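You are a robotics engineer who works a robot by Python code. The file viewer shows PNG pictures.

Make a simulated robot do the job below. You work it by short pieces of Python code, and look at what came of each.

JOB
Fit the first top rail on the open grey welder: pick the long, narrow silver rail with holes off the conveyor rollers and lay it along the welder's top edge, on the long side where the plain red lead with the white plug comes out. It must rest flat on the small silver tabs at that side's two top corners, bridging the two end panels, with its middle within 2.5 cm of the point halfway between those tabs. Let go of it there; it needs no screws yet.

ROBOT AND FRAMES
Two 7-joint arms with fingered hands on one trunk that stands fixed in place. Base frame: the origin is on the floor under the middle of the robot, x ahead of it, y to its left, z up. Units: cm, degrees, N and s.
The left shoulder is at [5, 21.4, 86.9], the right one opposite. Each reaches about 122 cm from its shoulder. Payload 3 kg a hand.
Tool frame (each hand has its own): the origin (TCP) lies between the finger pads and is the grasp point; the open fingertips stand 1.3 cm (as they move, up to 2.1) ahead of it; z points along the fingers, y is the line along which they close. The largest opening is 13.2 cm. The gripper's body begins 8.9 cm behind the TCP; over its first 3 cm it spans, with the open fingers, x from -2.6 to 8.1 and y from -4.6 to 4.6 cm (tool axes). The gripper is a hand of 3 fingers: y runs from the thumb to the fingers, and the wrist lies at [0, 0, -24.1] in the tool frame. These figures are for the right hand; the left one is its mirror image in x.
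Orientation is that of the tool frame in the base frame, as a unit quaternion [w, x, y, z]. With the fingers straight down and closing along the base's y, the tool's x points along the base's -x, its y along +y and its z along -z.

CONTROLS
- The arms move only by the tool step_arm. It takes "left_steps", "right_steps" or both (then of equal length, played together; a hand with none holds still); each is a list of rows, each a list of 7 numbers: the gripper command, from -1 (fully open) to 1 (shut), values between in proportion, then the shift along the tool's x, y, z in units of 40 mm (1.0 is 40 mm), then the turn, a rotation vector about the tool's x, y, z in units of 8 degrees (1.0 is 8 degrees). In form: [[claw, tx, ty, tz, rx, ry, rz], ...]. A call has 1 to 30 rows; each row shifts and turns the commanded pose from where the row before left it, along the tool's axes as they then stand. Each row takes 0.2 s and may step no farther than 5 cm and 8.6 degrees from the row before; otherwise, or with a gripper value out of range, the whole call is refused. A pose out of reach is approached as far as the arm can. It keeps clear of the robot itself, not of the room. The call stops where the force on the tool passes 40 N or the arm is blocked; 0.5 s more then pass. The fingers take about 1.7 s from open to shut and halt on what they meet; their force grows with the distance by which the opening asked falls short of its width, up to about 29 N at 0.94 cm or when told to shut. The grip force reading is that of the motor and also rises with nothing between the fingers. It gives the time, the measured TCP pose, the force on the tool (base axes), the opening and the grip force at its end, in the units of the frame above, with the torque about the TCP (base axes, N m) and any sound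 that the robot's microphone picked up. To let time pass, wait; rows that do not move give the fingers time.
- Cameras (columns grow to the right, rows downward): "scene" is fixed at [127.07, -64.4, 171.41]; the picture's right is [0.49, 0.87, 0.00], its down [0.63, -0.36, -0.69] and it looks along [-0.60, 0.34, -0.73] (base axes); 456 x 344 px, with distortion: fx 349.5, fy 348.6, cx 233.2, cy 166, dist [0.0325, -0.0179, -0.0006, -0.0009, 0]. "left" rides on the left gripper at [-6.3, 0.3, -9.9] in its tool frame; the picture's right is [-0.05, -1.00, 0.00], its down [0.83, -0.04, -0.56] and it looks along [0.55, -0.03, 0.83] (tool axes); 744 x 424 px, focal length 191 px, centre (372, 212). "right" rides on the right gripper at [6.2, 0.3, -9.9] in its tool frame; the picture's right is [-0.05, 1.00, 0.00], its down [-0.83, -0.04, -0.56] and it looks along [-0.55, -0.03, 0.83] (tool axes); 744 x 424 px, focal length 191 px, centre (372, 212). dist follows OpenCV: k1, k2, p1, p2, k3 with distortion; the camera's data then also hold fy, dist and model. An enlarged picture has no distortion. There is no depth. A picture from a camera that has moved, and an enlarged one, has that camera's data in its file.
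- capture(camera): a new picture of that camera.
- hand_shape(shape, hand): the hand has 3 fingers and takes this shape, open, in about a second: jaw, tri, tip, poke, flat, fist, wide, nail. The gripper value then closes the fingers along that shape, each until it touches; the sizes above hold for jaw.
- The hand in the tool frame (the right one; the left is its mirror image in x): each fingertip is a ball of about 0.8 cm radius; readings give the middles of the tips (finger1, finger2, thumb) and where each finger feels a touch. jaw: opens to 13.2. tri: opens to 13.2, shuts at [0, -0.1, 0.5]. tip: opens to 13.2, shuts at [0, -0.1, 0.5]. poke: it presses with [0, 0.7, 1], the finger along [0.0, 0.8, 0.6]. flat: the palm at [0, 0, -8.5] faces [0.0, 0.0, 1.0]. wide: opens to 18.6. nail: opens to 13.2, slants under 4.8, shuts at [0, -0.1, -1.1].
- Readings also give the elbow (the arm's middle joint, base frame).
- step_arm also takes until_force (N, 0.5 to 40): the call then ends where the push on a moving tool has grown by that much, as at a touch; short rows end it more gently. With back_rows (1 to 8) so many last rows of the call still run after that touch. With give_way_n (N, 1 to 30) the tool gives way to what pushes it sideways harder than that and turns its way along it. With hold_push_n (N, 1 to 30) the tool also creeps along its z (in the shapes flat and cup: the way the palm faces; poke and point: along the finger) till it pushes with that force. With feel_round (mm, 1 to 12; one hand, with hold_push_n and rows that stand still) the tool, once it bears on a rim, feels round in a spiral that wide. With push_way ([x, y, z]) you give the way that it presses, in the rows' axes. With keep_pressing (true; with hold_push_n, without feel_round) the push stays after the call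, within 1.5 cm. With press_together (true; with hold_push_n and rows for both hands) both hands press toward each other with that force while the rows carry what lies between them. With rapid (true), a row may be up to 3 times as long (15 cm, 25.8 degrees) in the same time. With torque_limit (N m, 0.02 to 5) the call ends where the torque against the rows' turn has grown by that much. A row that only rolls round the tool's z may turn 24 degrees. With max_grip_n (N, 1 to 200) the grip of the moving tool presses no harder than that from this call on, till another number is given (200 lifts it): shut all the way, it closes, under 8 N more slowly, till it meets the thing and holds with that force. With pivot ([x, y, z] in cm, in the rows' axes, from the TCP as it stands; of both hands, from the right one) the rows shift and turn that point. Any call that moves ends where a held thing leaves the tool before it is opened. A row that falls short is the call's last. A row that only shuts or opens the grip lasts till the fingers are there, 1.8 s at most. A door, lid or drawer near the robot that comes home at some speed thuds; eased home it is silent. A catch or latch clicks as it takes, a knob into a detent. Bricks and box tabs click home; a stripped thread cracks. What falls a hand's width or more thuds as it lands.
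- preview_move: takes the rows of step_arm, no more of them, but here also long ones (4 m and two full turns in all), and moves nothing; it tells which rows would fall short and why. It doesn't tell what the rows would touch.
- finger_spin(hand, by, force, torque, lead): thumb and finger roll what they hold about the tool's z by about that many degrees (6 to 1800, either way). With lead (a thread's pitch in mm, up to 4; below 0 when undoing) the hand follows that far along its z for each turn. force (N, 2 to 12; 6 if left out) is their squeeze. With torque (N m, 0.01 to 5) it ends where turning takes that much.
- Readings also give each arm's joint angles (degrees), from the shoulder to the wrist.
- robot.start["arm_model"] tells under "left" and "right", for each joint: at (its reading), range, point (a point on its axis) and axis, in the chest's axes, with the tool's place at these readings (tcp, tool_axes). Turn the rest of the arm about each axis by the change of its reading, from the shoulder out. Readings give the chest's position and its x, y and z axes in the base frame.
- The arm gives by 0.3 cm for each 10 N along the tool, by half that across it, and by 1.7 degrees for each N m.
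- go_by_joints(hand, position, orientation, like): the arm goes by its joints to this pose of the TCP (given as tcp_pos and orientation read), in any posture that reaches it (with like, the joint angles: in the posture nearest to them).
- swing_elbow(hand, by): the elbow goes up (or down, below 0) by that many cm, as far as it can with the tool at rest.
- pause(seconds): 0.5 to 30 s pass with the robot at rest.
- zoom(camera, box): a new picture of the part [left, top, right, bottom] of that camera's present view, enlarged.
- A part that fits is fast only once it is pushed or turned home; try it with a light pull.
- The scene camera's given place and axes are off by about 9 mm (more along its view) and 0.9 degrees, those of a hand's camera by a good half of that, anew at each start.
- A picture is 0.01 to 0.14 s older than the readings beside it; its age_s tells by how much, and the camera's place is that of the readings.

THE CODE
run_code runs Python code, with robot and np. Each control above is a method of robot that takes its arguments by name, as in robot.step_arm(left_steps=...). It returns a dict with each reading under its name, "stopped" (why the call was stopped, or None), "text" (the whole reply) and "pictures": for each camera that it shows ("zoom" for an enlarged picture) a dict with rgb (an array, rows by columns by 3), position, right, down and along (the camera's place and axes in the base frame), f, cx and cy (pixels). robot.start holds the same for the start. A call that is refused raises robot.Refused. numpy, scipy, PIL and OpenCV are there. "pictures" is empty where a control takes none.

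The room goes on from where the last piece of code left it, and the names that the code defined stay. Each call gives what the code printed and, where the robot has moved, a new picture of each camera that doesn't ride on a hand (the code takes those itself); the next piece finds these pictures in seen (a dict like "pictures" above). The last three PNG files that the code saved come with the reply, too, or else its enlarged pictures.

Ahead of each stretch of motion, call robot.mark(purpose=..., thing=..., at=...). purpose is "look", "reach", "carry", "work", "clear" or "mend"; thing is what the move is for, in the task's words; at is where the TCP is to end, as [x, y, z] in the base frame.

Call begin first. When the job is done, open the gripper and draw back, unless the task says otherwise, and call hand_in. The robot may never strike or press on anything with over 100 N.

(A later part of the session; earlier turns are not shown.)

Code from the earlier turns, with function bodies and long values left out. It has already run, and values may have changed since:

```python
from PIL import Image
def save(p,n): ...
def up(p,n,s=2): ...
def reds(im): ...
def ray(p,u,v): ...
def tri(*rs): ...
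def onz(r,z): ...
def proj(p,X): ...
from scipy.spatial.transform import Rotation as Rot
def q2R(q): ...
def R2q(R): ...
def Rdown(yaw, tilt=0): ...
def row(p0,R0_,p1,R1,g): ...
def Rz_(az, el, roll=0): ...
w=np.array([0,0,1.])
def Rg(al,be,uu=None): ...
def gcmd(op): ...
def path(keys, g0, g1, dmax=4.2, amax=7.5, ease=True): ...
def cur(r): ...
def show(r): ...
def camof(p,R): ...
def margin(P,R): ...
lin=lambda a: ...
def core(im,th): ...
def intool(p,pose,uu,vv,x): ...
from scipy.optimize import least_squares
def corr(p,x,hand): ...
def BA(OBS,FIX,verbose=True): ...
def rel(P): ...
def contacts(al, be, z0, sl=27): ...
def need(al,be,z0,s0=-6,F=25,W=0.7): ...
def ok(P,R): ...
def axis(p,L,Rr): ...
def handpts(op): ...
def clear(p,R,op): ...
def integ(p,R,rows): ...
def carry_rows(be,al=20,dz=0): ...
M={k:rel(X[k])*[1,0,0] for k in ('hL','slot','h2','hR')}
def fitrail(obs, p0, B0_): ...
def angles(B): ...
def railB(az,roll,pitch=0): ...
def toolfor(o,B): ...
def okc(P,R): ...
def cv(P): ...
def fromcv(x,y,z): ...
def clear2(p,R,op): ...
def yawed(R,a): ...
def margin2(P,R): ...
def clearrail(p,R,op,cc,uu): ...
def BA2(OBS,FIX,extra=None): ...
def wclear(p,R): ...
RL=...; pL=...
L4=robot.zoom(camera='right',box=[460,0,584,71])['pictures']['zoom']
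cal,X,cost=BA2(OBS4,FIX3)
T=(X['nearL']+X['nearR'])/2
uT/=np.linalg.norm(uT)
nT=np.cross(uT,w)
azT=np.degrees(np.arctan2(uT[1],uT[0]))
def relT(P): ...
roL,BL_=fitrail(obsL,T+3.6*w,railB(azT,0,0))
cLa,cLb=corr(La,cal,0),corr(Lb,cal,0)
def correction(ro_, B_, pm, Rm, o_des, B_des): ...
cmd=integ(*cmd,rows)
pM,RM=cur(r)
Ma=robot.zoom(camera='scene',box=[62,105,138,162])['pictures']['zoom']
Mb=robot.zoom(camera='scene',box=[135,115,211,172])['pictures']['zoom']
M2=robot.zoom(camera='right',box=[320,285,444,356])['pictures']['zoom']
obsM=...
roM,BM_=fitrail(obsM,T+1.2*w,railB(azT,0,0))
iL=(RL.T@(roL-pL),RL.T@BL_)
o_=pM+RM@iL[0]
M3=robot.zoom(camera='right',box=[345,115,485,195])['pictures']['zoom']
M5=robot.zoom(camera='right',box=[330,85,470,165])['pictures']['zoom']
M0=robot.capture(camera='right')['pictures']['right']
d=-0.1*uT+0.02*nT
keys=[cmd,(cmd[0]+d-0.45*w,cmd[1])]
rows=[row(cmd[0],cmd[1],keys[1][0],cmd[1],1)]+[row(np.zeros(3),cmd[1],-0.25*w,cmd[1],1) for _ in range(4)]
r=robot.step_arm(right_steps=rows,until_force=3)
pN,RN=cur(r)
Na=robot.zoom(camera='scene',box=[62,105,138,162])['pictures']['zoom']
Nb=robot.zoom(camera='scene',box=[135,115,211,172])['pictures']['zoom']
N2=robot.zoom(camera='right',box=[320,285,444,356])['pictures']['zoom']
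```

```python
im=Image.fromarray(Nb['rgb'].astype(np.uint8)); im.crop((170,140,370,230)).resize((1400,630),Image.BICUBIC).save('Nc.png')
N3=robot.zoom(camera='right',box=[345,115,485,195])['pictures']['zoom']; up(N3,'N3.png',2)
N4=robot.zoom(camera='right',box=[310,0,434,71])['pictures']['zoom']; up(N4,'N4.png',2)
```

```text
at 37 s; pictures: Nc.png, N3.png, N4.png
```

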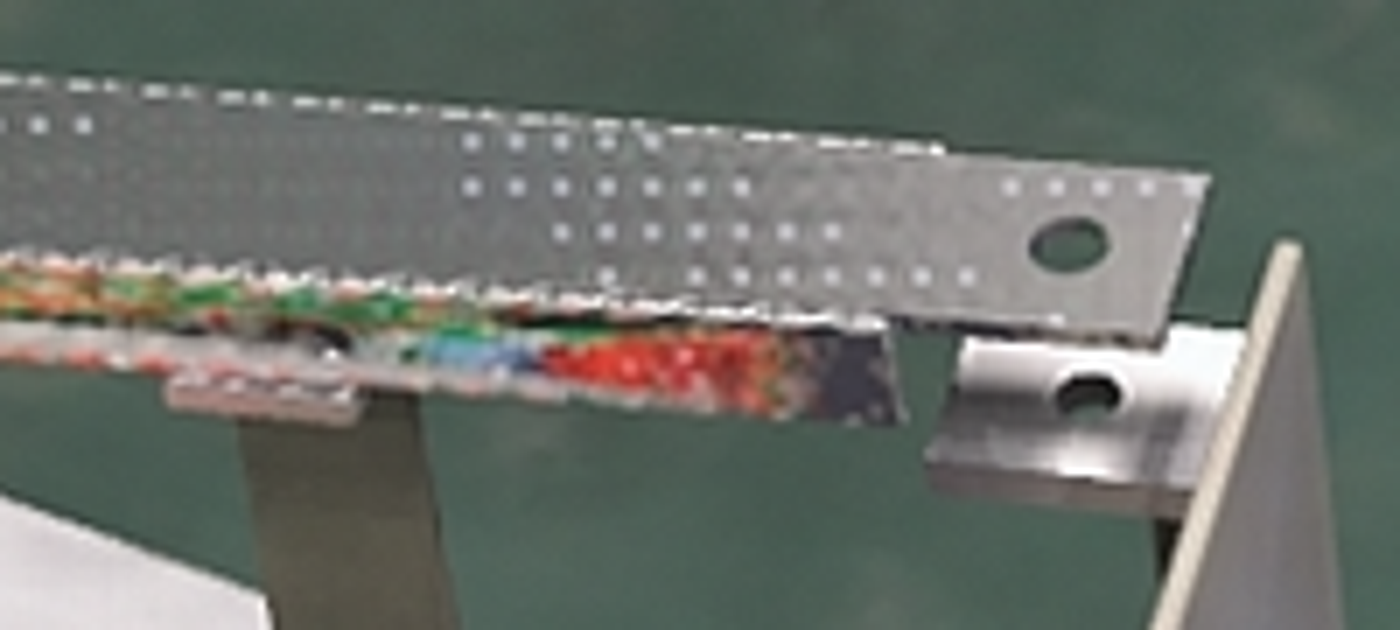

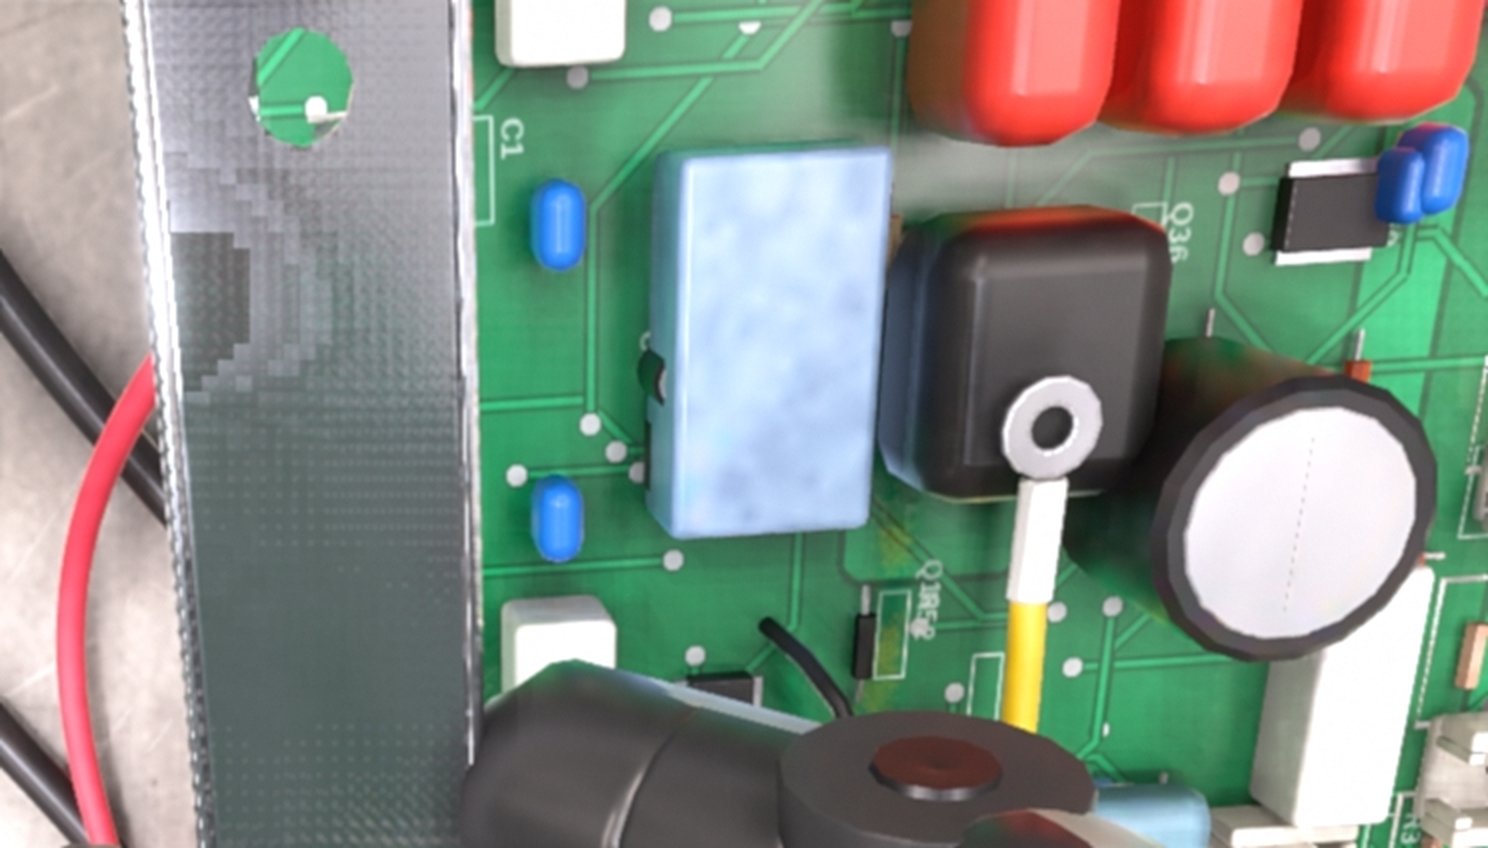

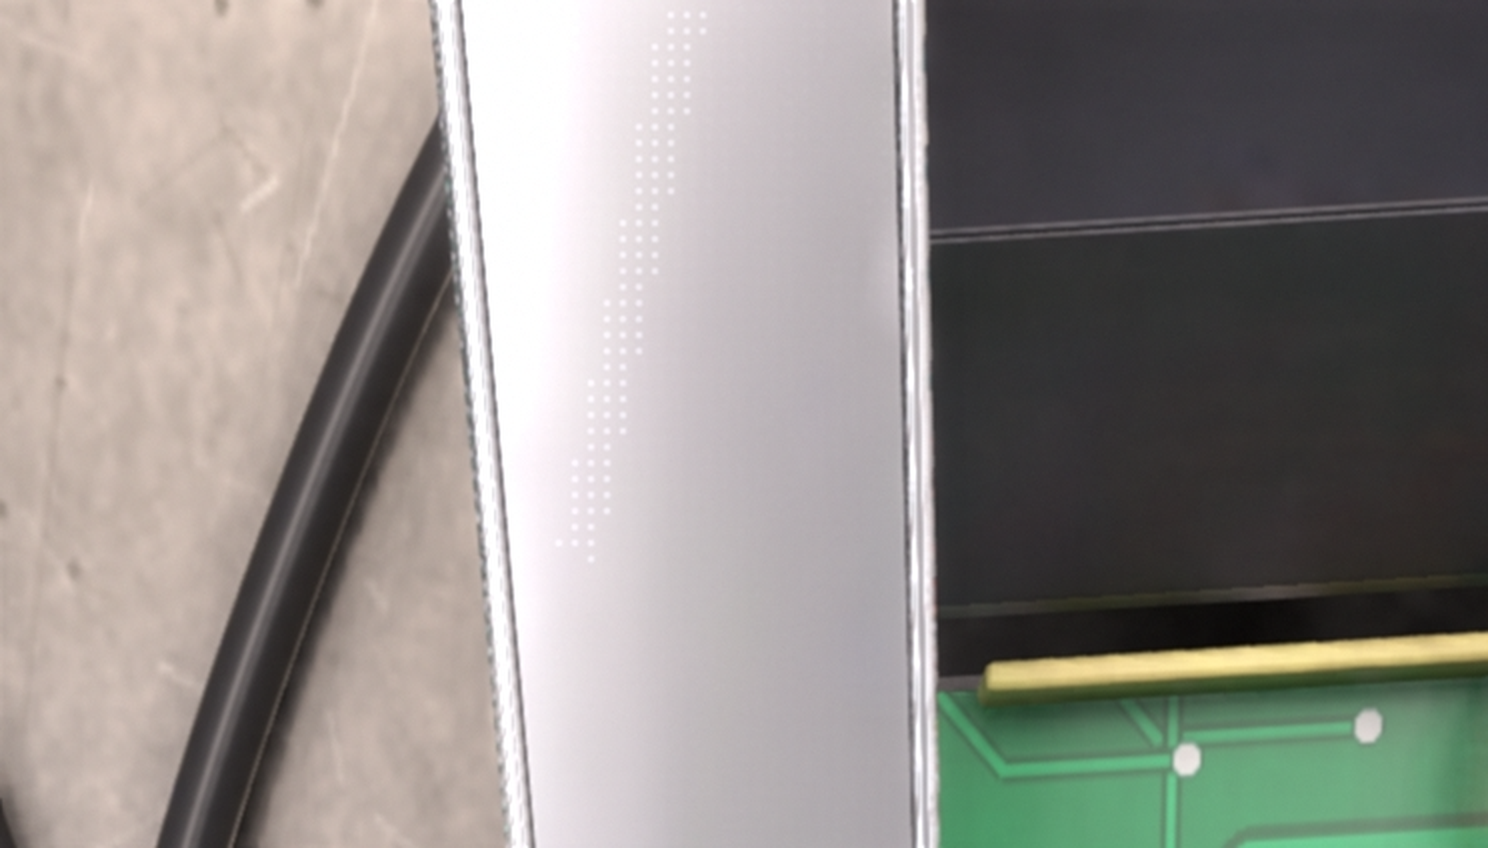

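```python
def jointfit(obs,wobs,o0,B0_,edges=()):
    def cams(p,h,x):
        q=corr(p,cal,h)
        if h:
            D=Rot.from_rotvec(np.radians(x[9:12])).as_matrix(); q['position']=q['position']+x[6:9]
            for k in ('right','down','along'): q[k]=D@q[k]
        return q
    def res(x):
        B=Rot.from_rotvec(np.radians(x[3:6])).as_matrix()@B0_; o=o0+x[:3]
        out=[x[6:9]/0.2,x[9:12]/0.4]
        out+=[(proj(cams(p,h,x),o+B@np.array(M[k]))*2-[a,b])/s for k,p,h,a,b,s in obs]
        out+=[(proj(cams(p,h,x),P)*2-[a,b])/s for P,p,h,a,b,s in wobs]
        for (nn,ww),p,h,a,b,s in edges:
            q=cams(p,h,x); A_=proj(q,o+B@np.array([2,nn,ww]))*2; B2_=proj(q,o+B@np.array([8,nn,ww]))*2; d=(B2_-A_)/np.linalg.norm(B2_-A_)
            out.append([(d[0]*(b-A_[1])-d[1]*(a-A_[0]))/s])
        return np.concatenate(out)
    s=least_squares(res,np.zeros(12)); x=s.x; print('cost',round(s.cost,1),x[6:],res(x).round(1))
    return o0+x[:3],Rot.from_rotvec(np.radians(x[3:6])).as_matrix()@B0_,(lambda p,h: cams(p,h,x))
cornerL=tri(ray(cLa,231/2,334/2),ray(corr(N2,cal,1),703/2,742/2))[0]; print('corner',relT(cornerL))
M['flbR']=[13.6,0.85,-0.82]
obsN=[('hL',Na,0,270,378,1.5),('h2',Nb,0,208,316,2),('hR',Nb,0,645.5,350,1.2),('endNR',Nb,0,686,330,1.5),('endFR',Nb,0,672,377,1.5),('flbR',Nb,0,598,401,1.5),('endN',Na,0,252,353,2),
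('hL',N2,1,776,581,5),('endN',N2,1,694,638,4),('endF',N2,1,866,626,4),('h2',N3,1,302,87,5)]
wobs=[(X['ring'],N3,1,1052,427,6),(X['cap'],N3,1,1298,522,9),(cornerL,N2,1,703,742,10)]
edges=[((-0.85,-0.08),N4,1,432,0,6),((0.85,-0.08),N4,1,926,0,6),((-0.85,-0.08),N4,1,509,846,6),((0.85,-0.08),N4,1,939,846,6)]
roN,BN_,cm=jointfit(obsN,wobs,T+0.7*w,railB(azT,0,1.8),edges); print(relT(roN),angles(BN_))
for s in (-14.7,0,9.4,14.7): print(s,relT(roN+BN_@np.array([s,0,0])),'far flange bottom',relT(roN+BN_@np.array([s,0.85,-0.82])),'near',relT(roN+BN_@np.array([s,-0.85,-0.82])))
print('postN',relT(X['postN']),relT(X['postFR']),relT(X['postFL']),relT(X['farR']),relT(X['farL']))
cL4=corr(L4,cal,1)
for a,b in [(1095,52),(1362,33),(1268,356),(1010,375)]: print('far post corner',relT(onz(ray(cL4,a/2,b/2),X['postFR'][2])))
```

```text
corner [-15.9   -0.78   0.73]
cost 6.5 [ 0.05 -0.01 -0.08 -0.08  0.03  0.11] [ 0.3 -0.  -0.4 -0.2  0.1  0.3 -0.3 -0.4 -0.   1.   1.7  0.5 -0.1 -0.2
 -0.4 -0.4 -2.  -0.7  1.   0.1  0.3  0.5 -0.3  0.4  0.3 -0.8  0.2 -0.
  0.2 -0.1 -0.2  0.1 -0.8 -0.1 -0.3  0.6 -0.3  0.1]
[-0.06 -0.13  0.61] {'az': np.float64(52.8081718608364), 'pitch': np.float64(1.7628767478903922), 'roll': np.float64(1.0622274325091694)}
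-14.7 [-14.76  -0.     0.15] far flange bottom [-14.72   0.83  -0.68] near [-14.74  -0.87  -0.65]
0 [-0.06 -0.13  0.61] far flange bottom [-0.03  0.7  -0.23] near [-0.05 -1.   -0.2 ]
9.4 [ 9.33 -0.21  0.9 ] far flange bottom [9.37 0.62 0.06] near [ 9.35 -1.08  0.09]
14.7 [14.63 -0.26  1.06] far flange bottom [14.66  0.58  0.22] near [14.65 -1.12  0.26]
postN [ 9.38  0.11 -0.04] [ 9.41 11.38 -0.06] [-7.47 11.43 -0.05] [14.67 11.42  0.01] [-14.67  11.39   0.  ]
far post corner [ 9.98 10.74 -0.06]
far post corner [ 9.98 12.02 -0.06]
far post corner [ 8.8  12.03 -0.06]
far post corner [ 8.8  10.74 -0.06]
at 37 s; pictures: none, as the robot has not moved
```

```python
def about(pivot,axis,deg,p,R,shift=np.zeros(3)):
    D=Rot.from_rotvec(np.array(axis)*np.radians(deg)).as_matrix(); return pivot+D@(p-pivot)+shift, D@R
piv=T-14.7*uT
p1,R1=about(piv,w,-0.68,pN,RN,0.01*nT+0.04*uT); print(relT(p1)-relT(pN))
rows,_,_=path([(pN,RN),(p1,R1)],1,1,dmax=0.12,amax=0.4,ease=False); print(np.round(rows,3))
r=robot.step_arm(right_steps=rows,until_force=4); show(r)
pO,RO=cur(r); print(relT(pO)-relT(pN),np.degrees(Rot.from_matrix(RO@RN.T).as_rotvec()))
Oa=robot.zoom(camera='scene',box=[62,105,138,162])['pictures']['zoom']; up(Oa,'Oa.png')
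Ob=robot.zoom(camera='scene',box=[135,115,211,172])['pictures']['zoom']; up(Ob,'Ob.png')
Image.fromarray(Ob['rgb'].astype(np.uint8)).crop((170,140,370,230)).resize((1400,630),Image.BICUBIC).save('Oc.png')
```

```text
[0.04 0.18 0.  ]
[[ 1.    0.01  0.02  0.   -0.01 -0.    0.04]
 [ 1.    0.01  0.02  0.   -0.01 -0.    0.04]]
stopped None
time_s 37.8
right_tcp_pos [51.93, -53.4, 106.17]
right_orientation [-0.009, 0.899, 0.433, 0.063]
right_ft_force [-0.5, -0.3, -0.7]
right_moment [0.01, 0.0, 0.01]
right_opening 1.65
right_grasp_force 12.0
right_shape jaw
right_fingertips [[1.23, 1.45, 0.48], [-1.2, 1.64, 0.52], [0.0, -1.47, 0.21]]
right_touch [[1.11, 0.98, 0.33], [-1.2, 0.97, 0.49], [0.04, -0.84, 0.31]]
right_joint angles [27.8, 7.9, 7.8, 17.5, -7.7, 27.7, 4.8]
right_elbow [28.31, -42.7, 141.48]
right joints allow a turn about the tool's z of [180.0, -180.0]
[ 0.13  0.24 -0.03] [ 0.03  0.02 -0.51]
at 38 s; pictures: scene, Oa.png, Ob.png, Oc.png
```

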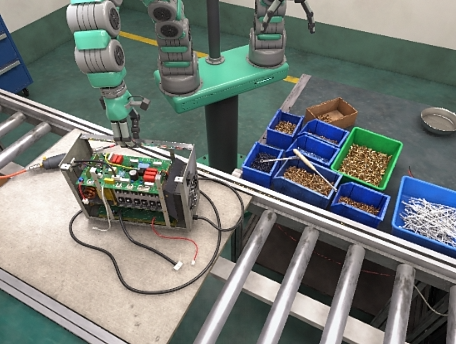

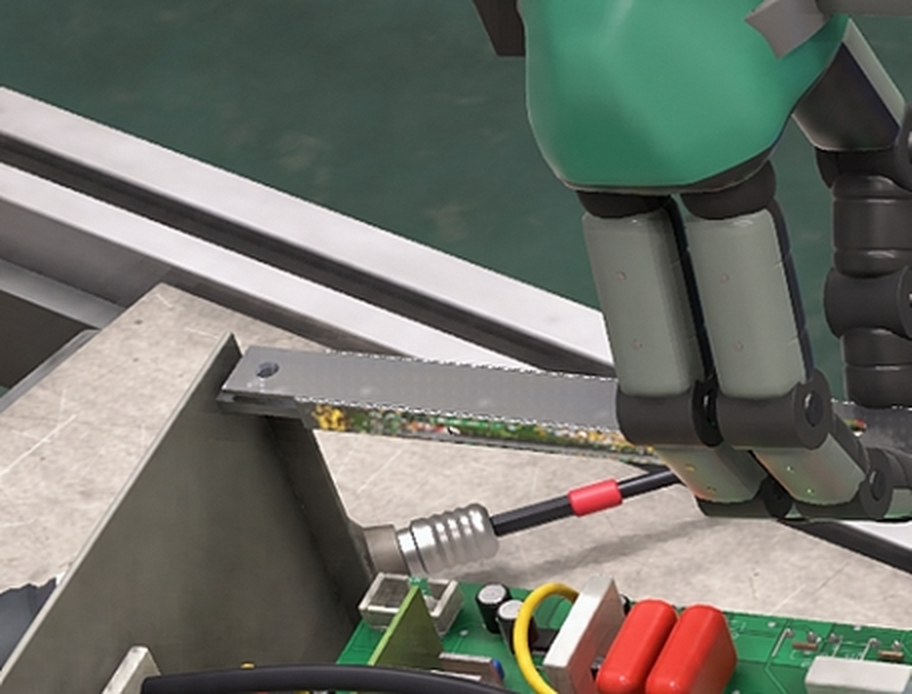

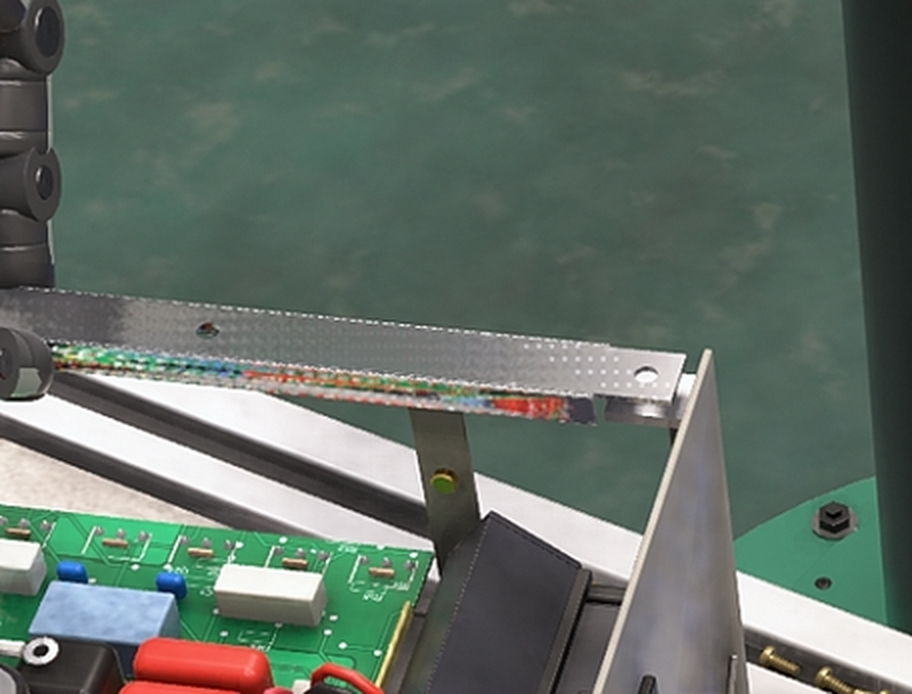

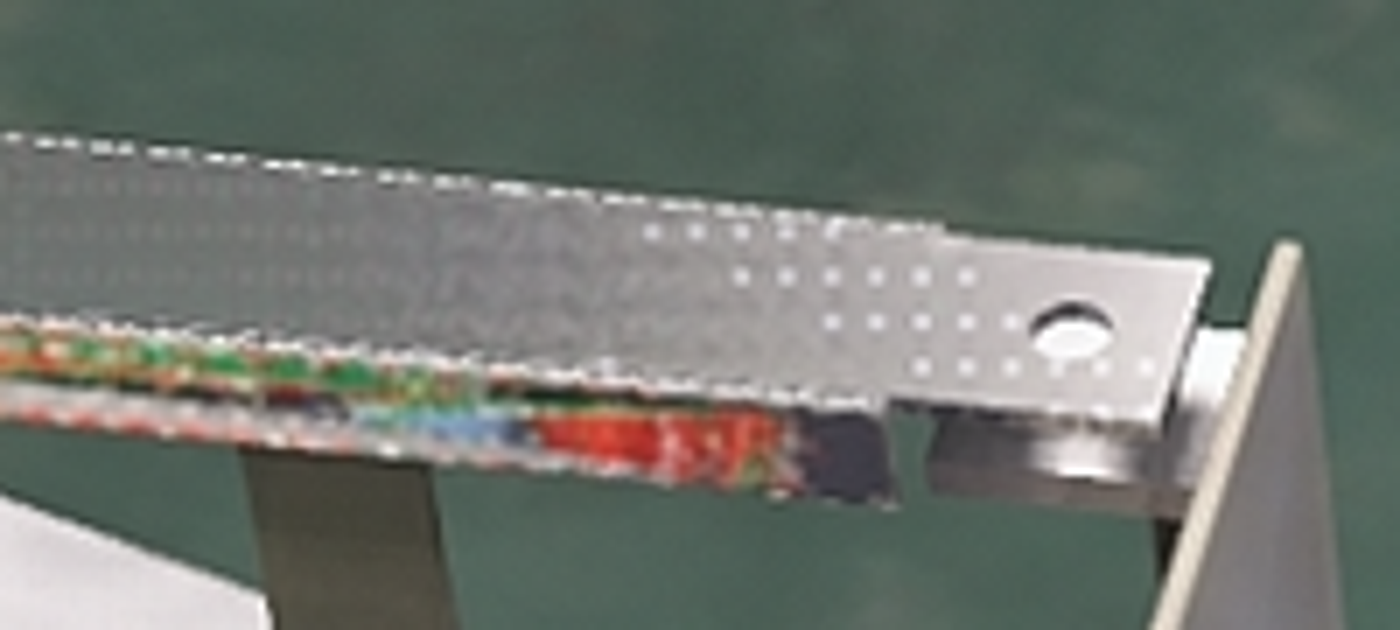

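```python
rows=[row(np.zeros(3),RO,-0.18*w,RO,1) for _ in range(4)]
r=robot.step_arm(right_steps=rows,until_force=3); show(r)
pP,RP=cur(r); print(relT(pP)-relT(pO))
Pa=robot.zoom(camera='scene',box=[62,105,138,162])['pictures']['zoom']; up(Pa,'Pa.png')
Pb=robot.zoom(camera='scene',box=[135,115,211,172])['pictures']['zoom']; up(Pb,'Pb.png')
P2=robot.zoom(camera='right',box=[320,285,444,356])['pictures']['zoom']; up(P2,'P2.png',2)
for p,k in ((Pa,'nearL'),(Pb,'nearR')): print('seated hole would be at',proj(corr(p,cal,0),X[k]+0.15*w)*2)
```

```text
stopped stopped in row 4 (right hand): the force on the tool changed by as much as was asked; the commanded pose now lies on the row's line, as far along as the tool got
time_s 39.3
right_tcp_pos [51.89, -53.42, 105.68]
right_orientation [-0.009, 0.899, 0.433, 0.063]
right_ft_force [0.6, 0.9, 0.1]
right_moment [-0.01, 0.0, 0.02]
right_opening 1.65
right_grasp_force 12.0
right_shape jaw
right_fingertips [[1.23, 1.45, 0.48], [-1.2, 1.64, 0.52], [0.0, -1.47, 0.21]]
right_touch [[1.06, 1.05, 0.4], [-1.24, 1.02, 0.48], [0.03, -0.89, 0.28]]
right_joint angles [27.9, 7.9, 7.9, 17.6, -7.8, 27.4, 4.7]
right_elbow [28.43, -42.75, 141.15]
right joints allow a turn about the tool's z of [180.0, -180.0]
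stopped in row 4 (right hand) the force on the tool changed by as much as was asked; the commanded pose now lies on the row's line, as far along as the tool got
[-0.04 -0.02 -0.49]
seated hole would be at [273.34 378.24]
seated hole would be at [650.1  388.15]
at 39 s; pictures: scene, Pa.png, Pb.png, P2.png
```

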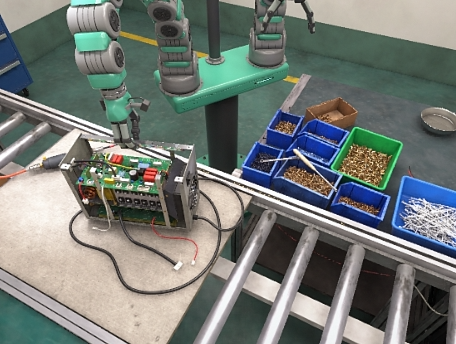

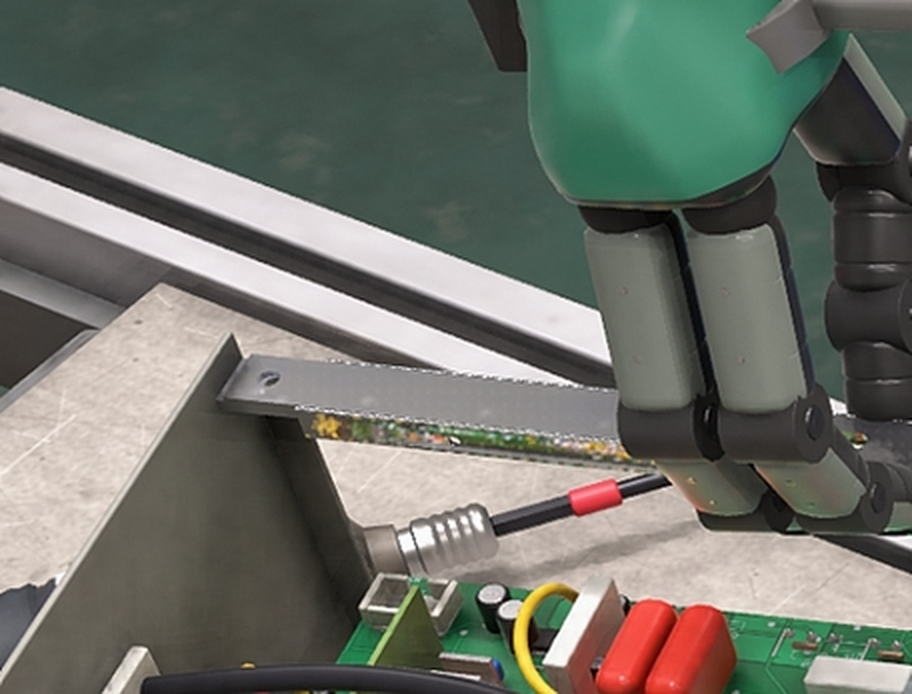

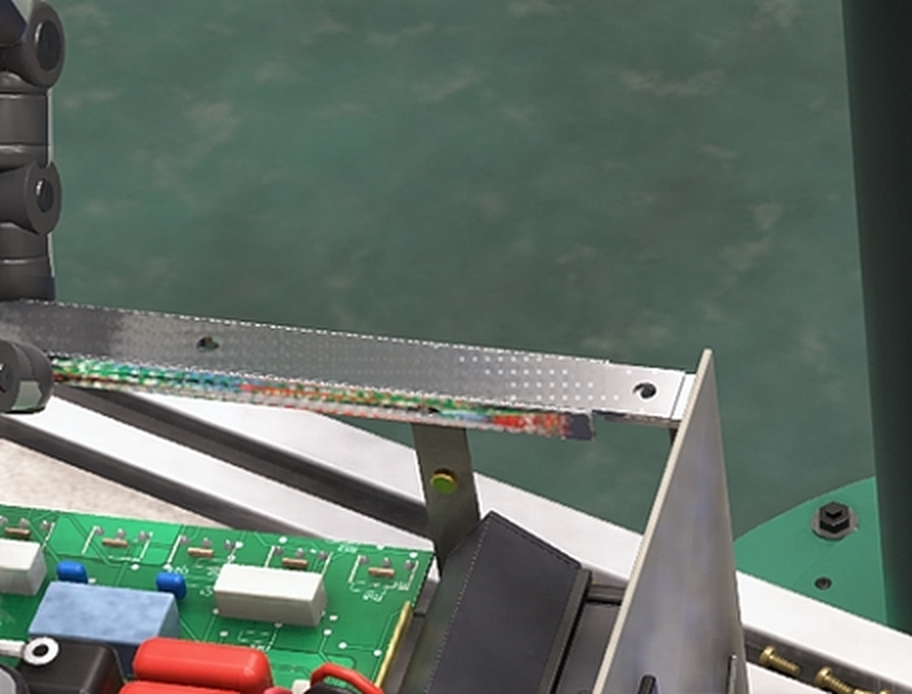

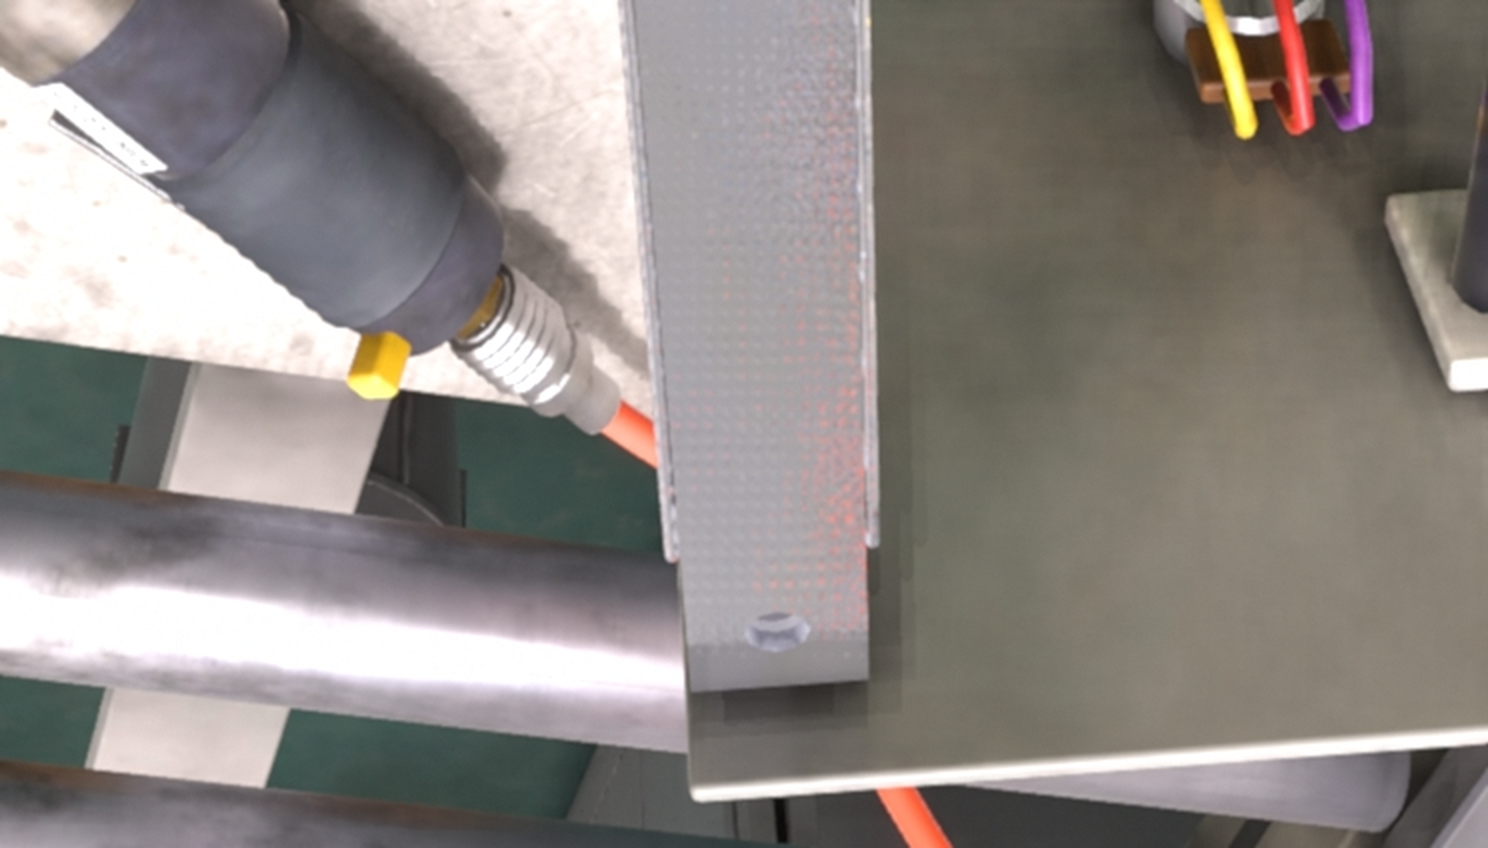

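```python
endp=pP+np.array([-6,5,16.])
robot.mark(purpose='clear',thing='the long, narrow silver rail',at=[float(x) for x in endp])
rows=[[gcmd(o),0,0,0,0,0,0] for o in (2.2,3.2,4.5)]
rr,PP,QQ=path([(pP,RP),(pP+4*w,RP),(endp,RP)],gcmd(4.8),-1,dmax=2.6)
rows+=rr
t=robot.preview_move(right_steps=rows)['text']; print(len(rows),t)
if 'every row' in t:
    r=robot.step_arm(right_steps=rows); show(r)
    Qa=robot.zoom(camera='scene',box=[62,105,138,162])['pictures']['zoom']; up(Qa,'Qa.png')
    Qb=robot.zoom(camera='scene',box=[135,115,211,172])['pictures']['zoom']; up(Qb,'Qb.png')
    Q0=robot.capture(camera='right')['pictures']['right']; up(Q0,'Q0.png')
```

```text
12 every row is in reach
right fingertips at the last pose, as now bent (base frame): [[47.9, -48.3, 121.4], [46.5, -50.3, 121.1], [44.9, -47.5, 121.4]]
stopped None
time_s 43.4
right_tcp_pos [45.84, -48.3, 121.84]
right_orientation [-0.01, 0.899, 0.432, 0.062]
right_ft_force [0.6, -0.1, -0.1]
right_moment [0.0, 0.0, 0.0]
right_opening 11.5
right_grasp_force 0.1
right_shape jaw
right_fingertips [[1.19, 6.81, 0.51], [-1.23, 6.89, 0.56], [0.04, -6.99, 0.54]]
right_joint angles [26.0, 4.7, 6.3, 13.5, -6.2, 36.1, 7.0]
right_elbow [21.73, -37.2, 148.69]
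right joints allow a turn about the tool's z of [180.0, -190.0]
at 44 s; pictures: scene, Qa.png, Qb.png, Q0.png
```

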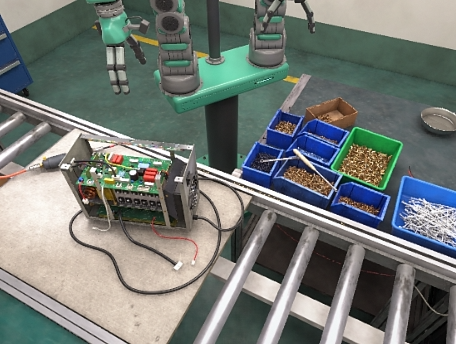

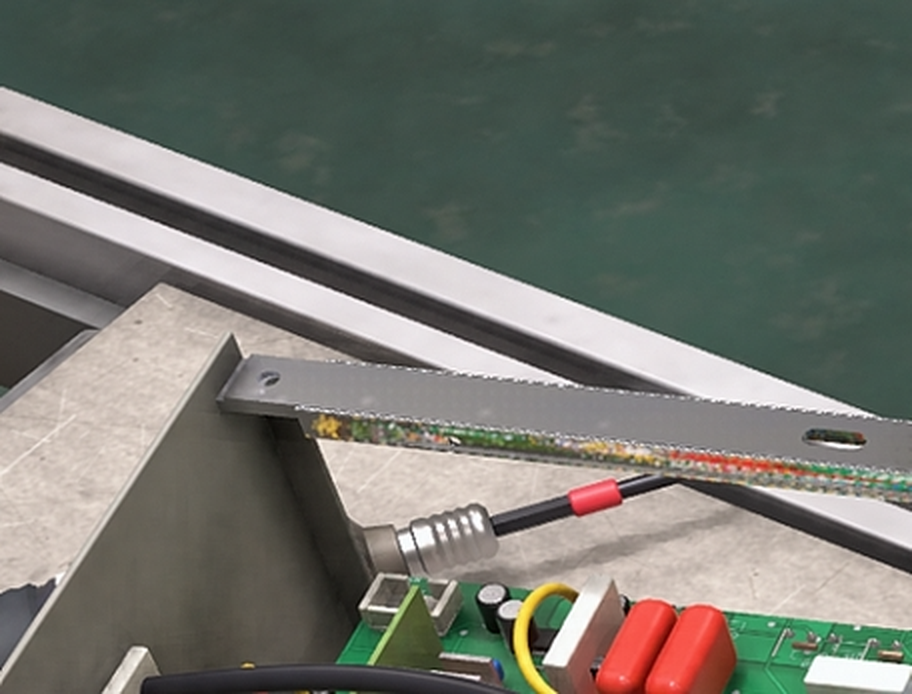

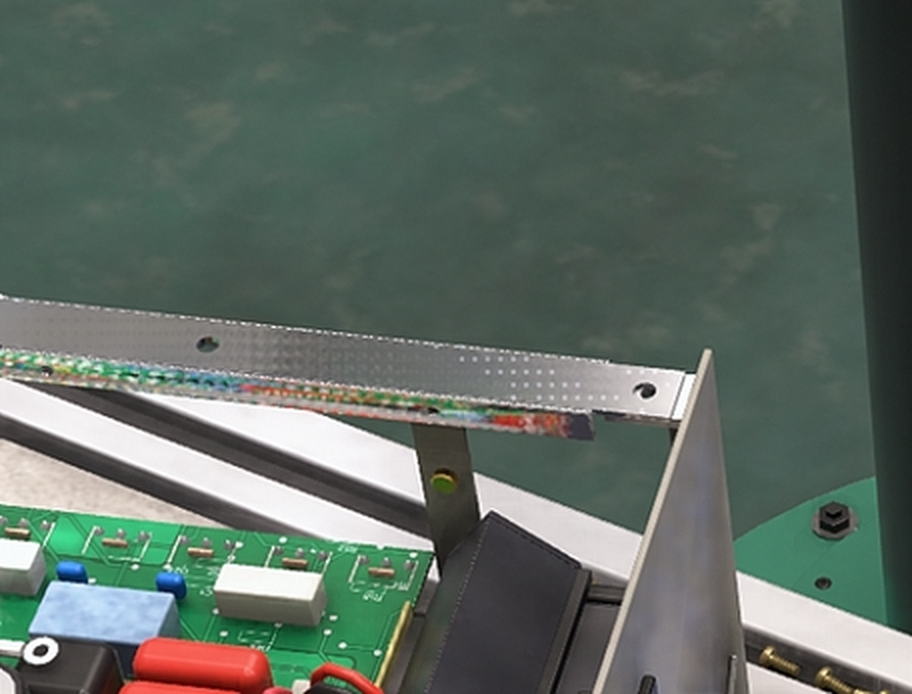

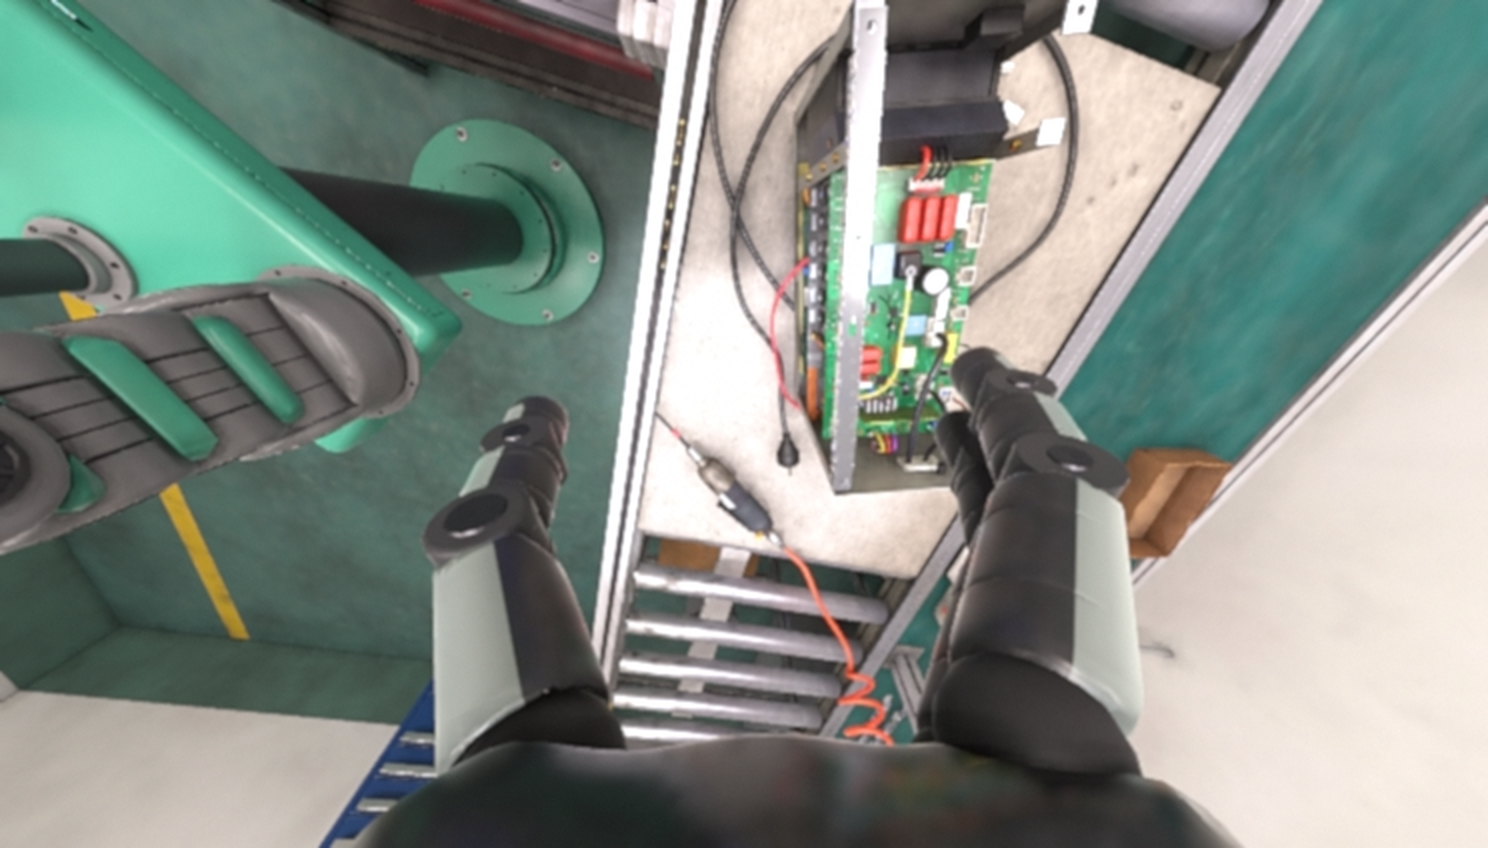

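```python
a=onz(ray(corr(Qa,cal,0),269/2,379/2),T[2]+0.15); b=onz(ray(corr(Qb,cal,0),645/2,390/2),T[2]+0.15); print(relT(a),relT(b),'middle',relT((a+b)/2))
s0_=np.asarray(robot.start['pictures']['scene']['rgb']).astype(float); s1_=np.asarray(robot.capture(camera='scene')['pictures']['scene']['rgb']).astype(float)
df=np.abs(s0_-s1_).max(2); Image.fromarray(np.clip(df*3,0,255).astype(np.uint8)).resize((912,688)).save('diff.png')
Q1=robot.zoom(camera='right',box=[370,0,500,74])['pictures']['zoom']; up(Q1,'Q1.png',2)
```

```text
[-14.77   0.05   0.15] [14.58  0.07  0.15] middle [-0.1   0.06  0.15]
at 44 s; pictures: diff.png, Q1.png
```

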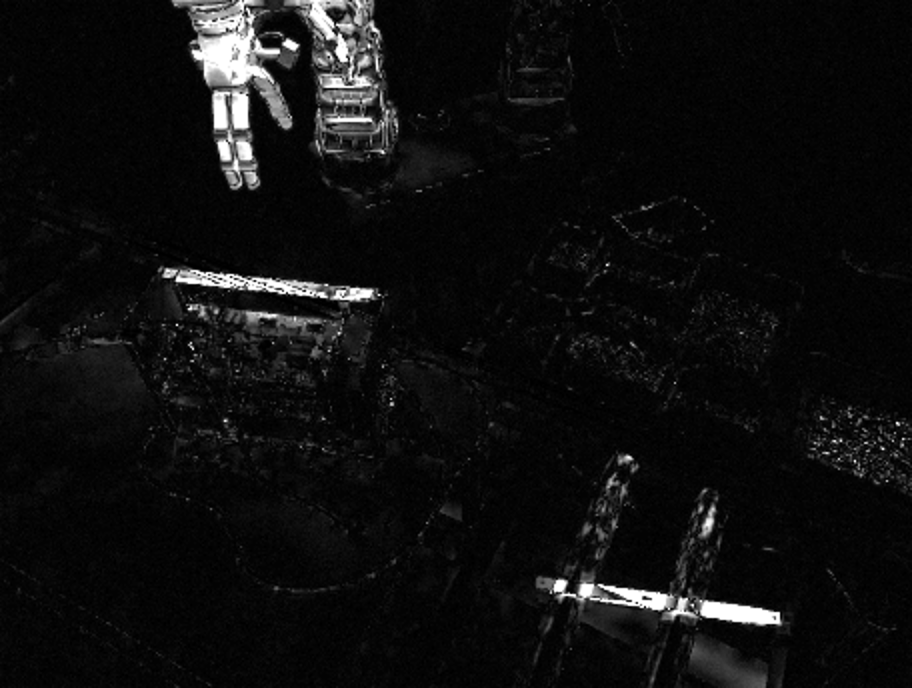

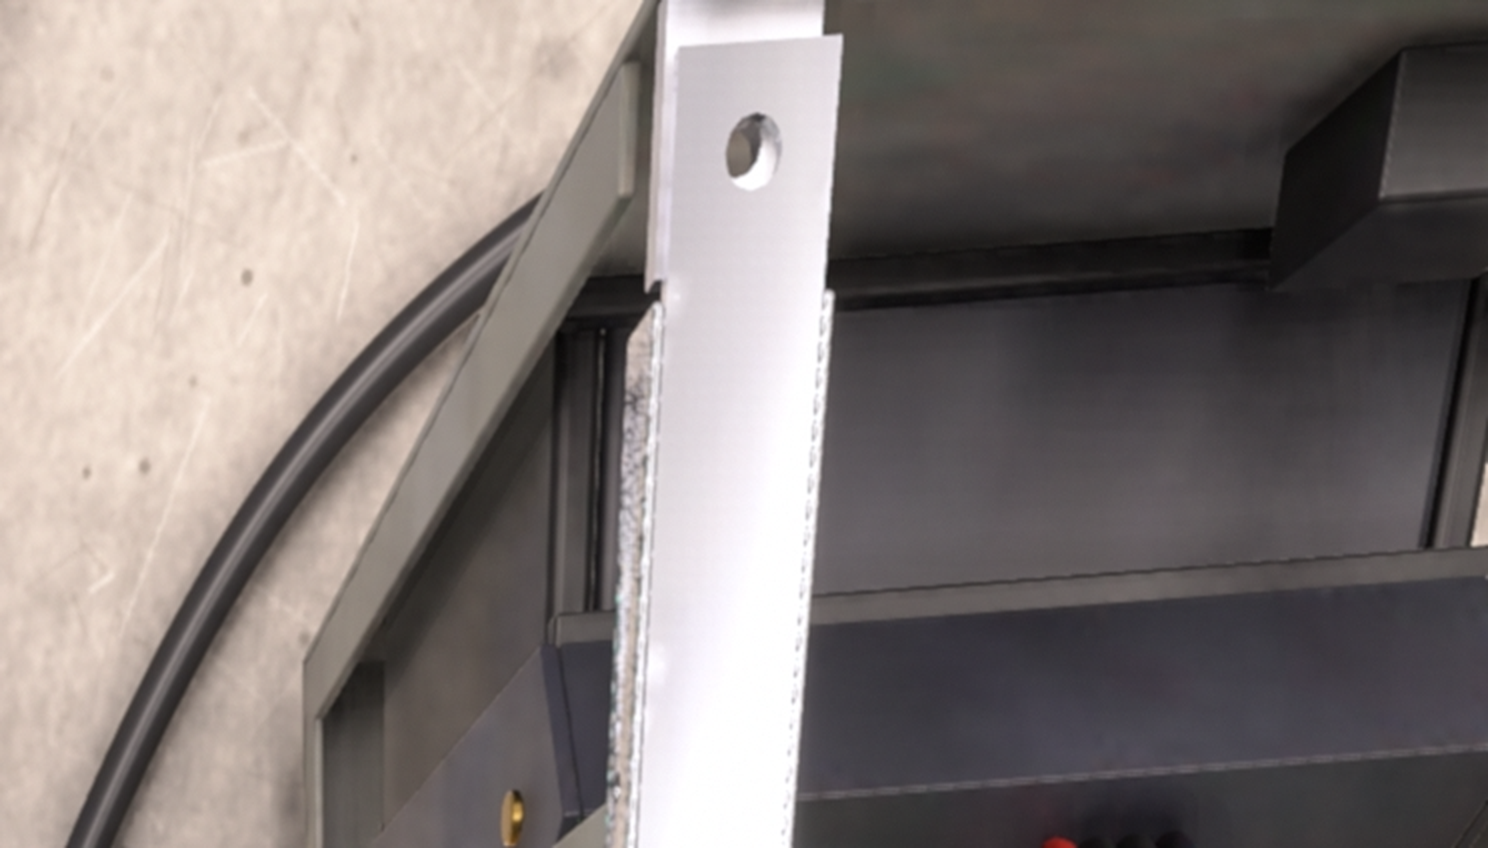

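Request:
hand_in()

```text
Handed in.
```

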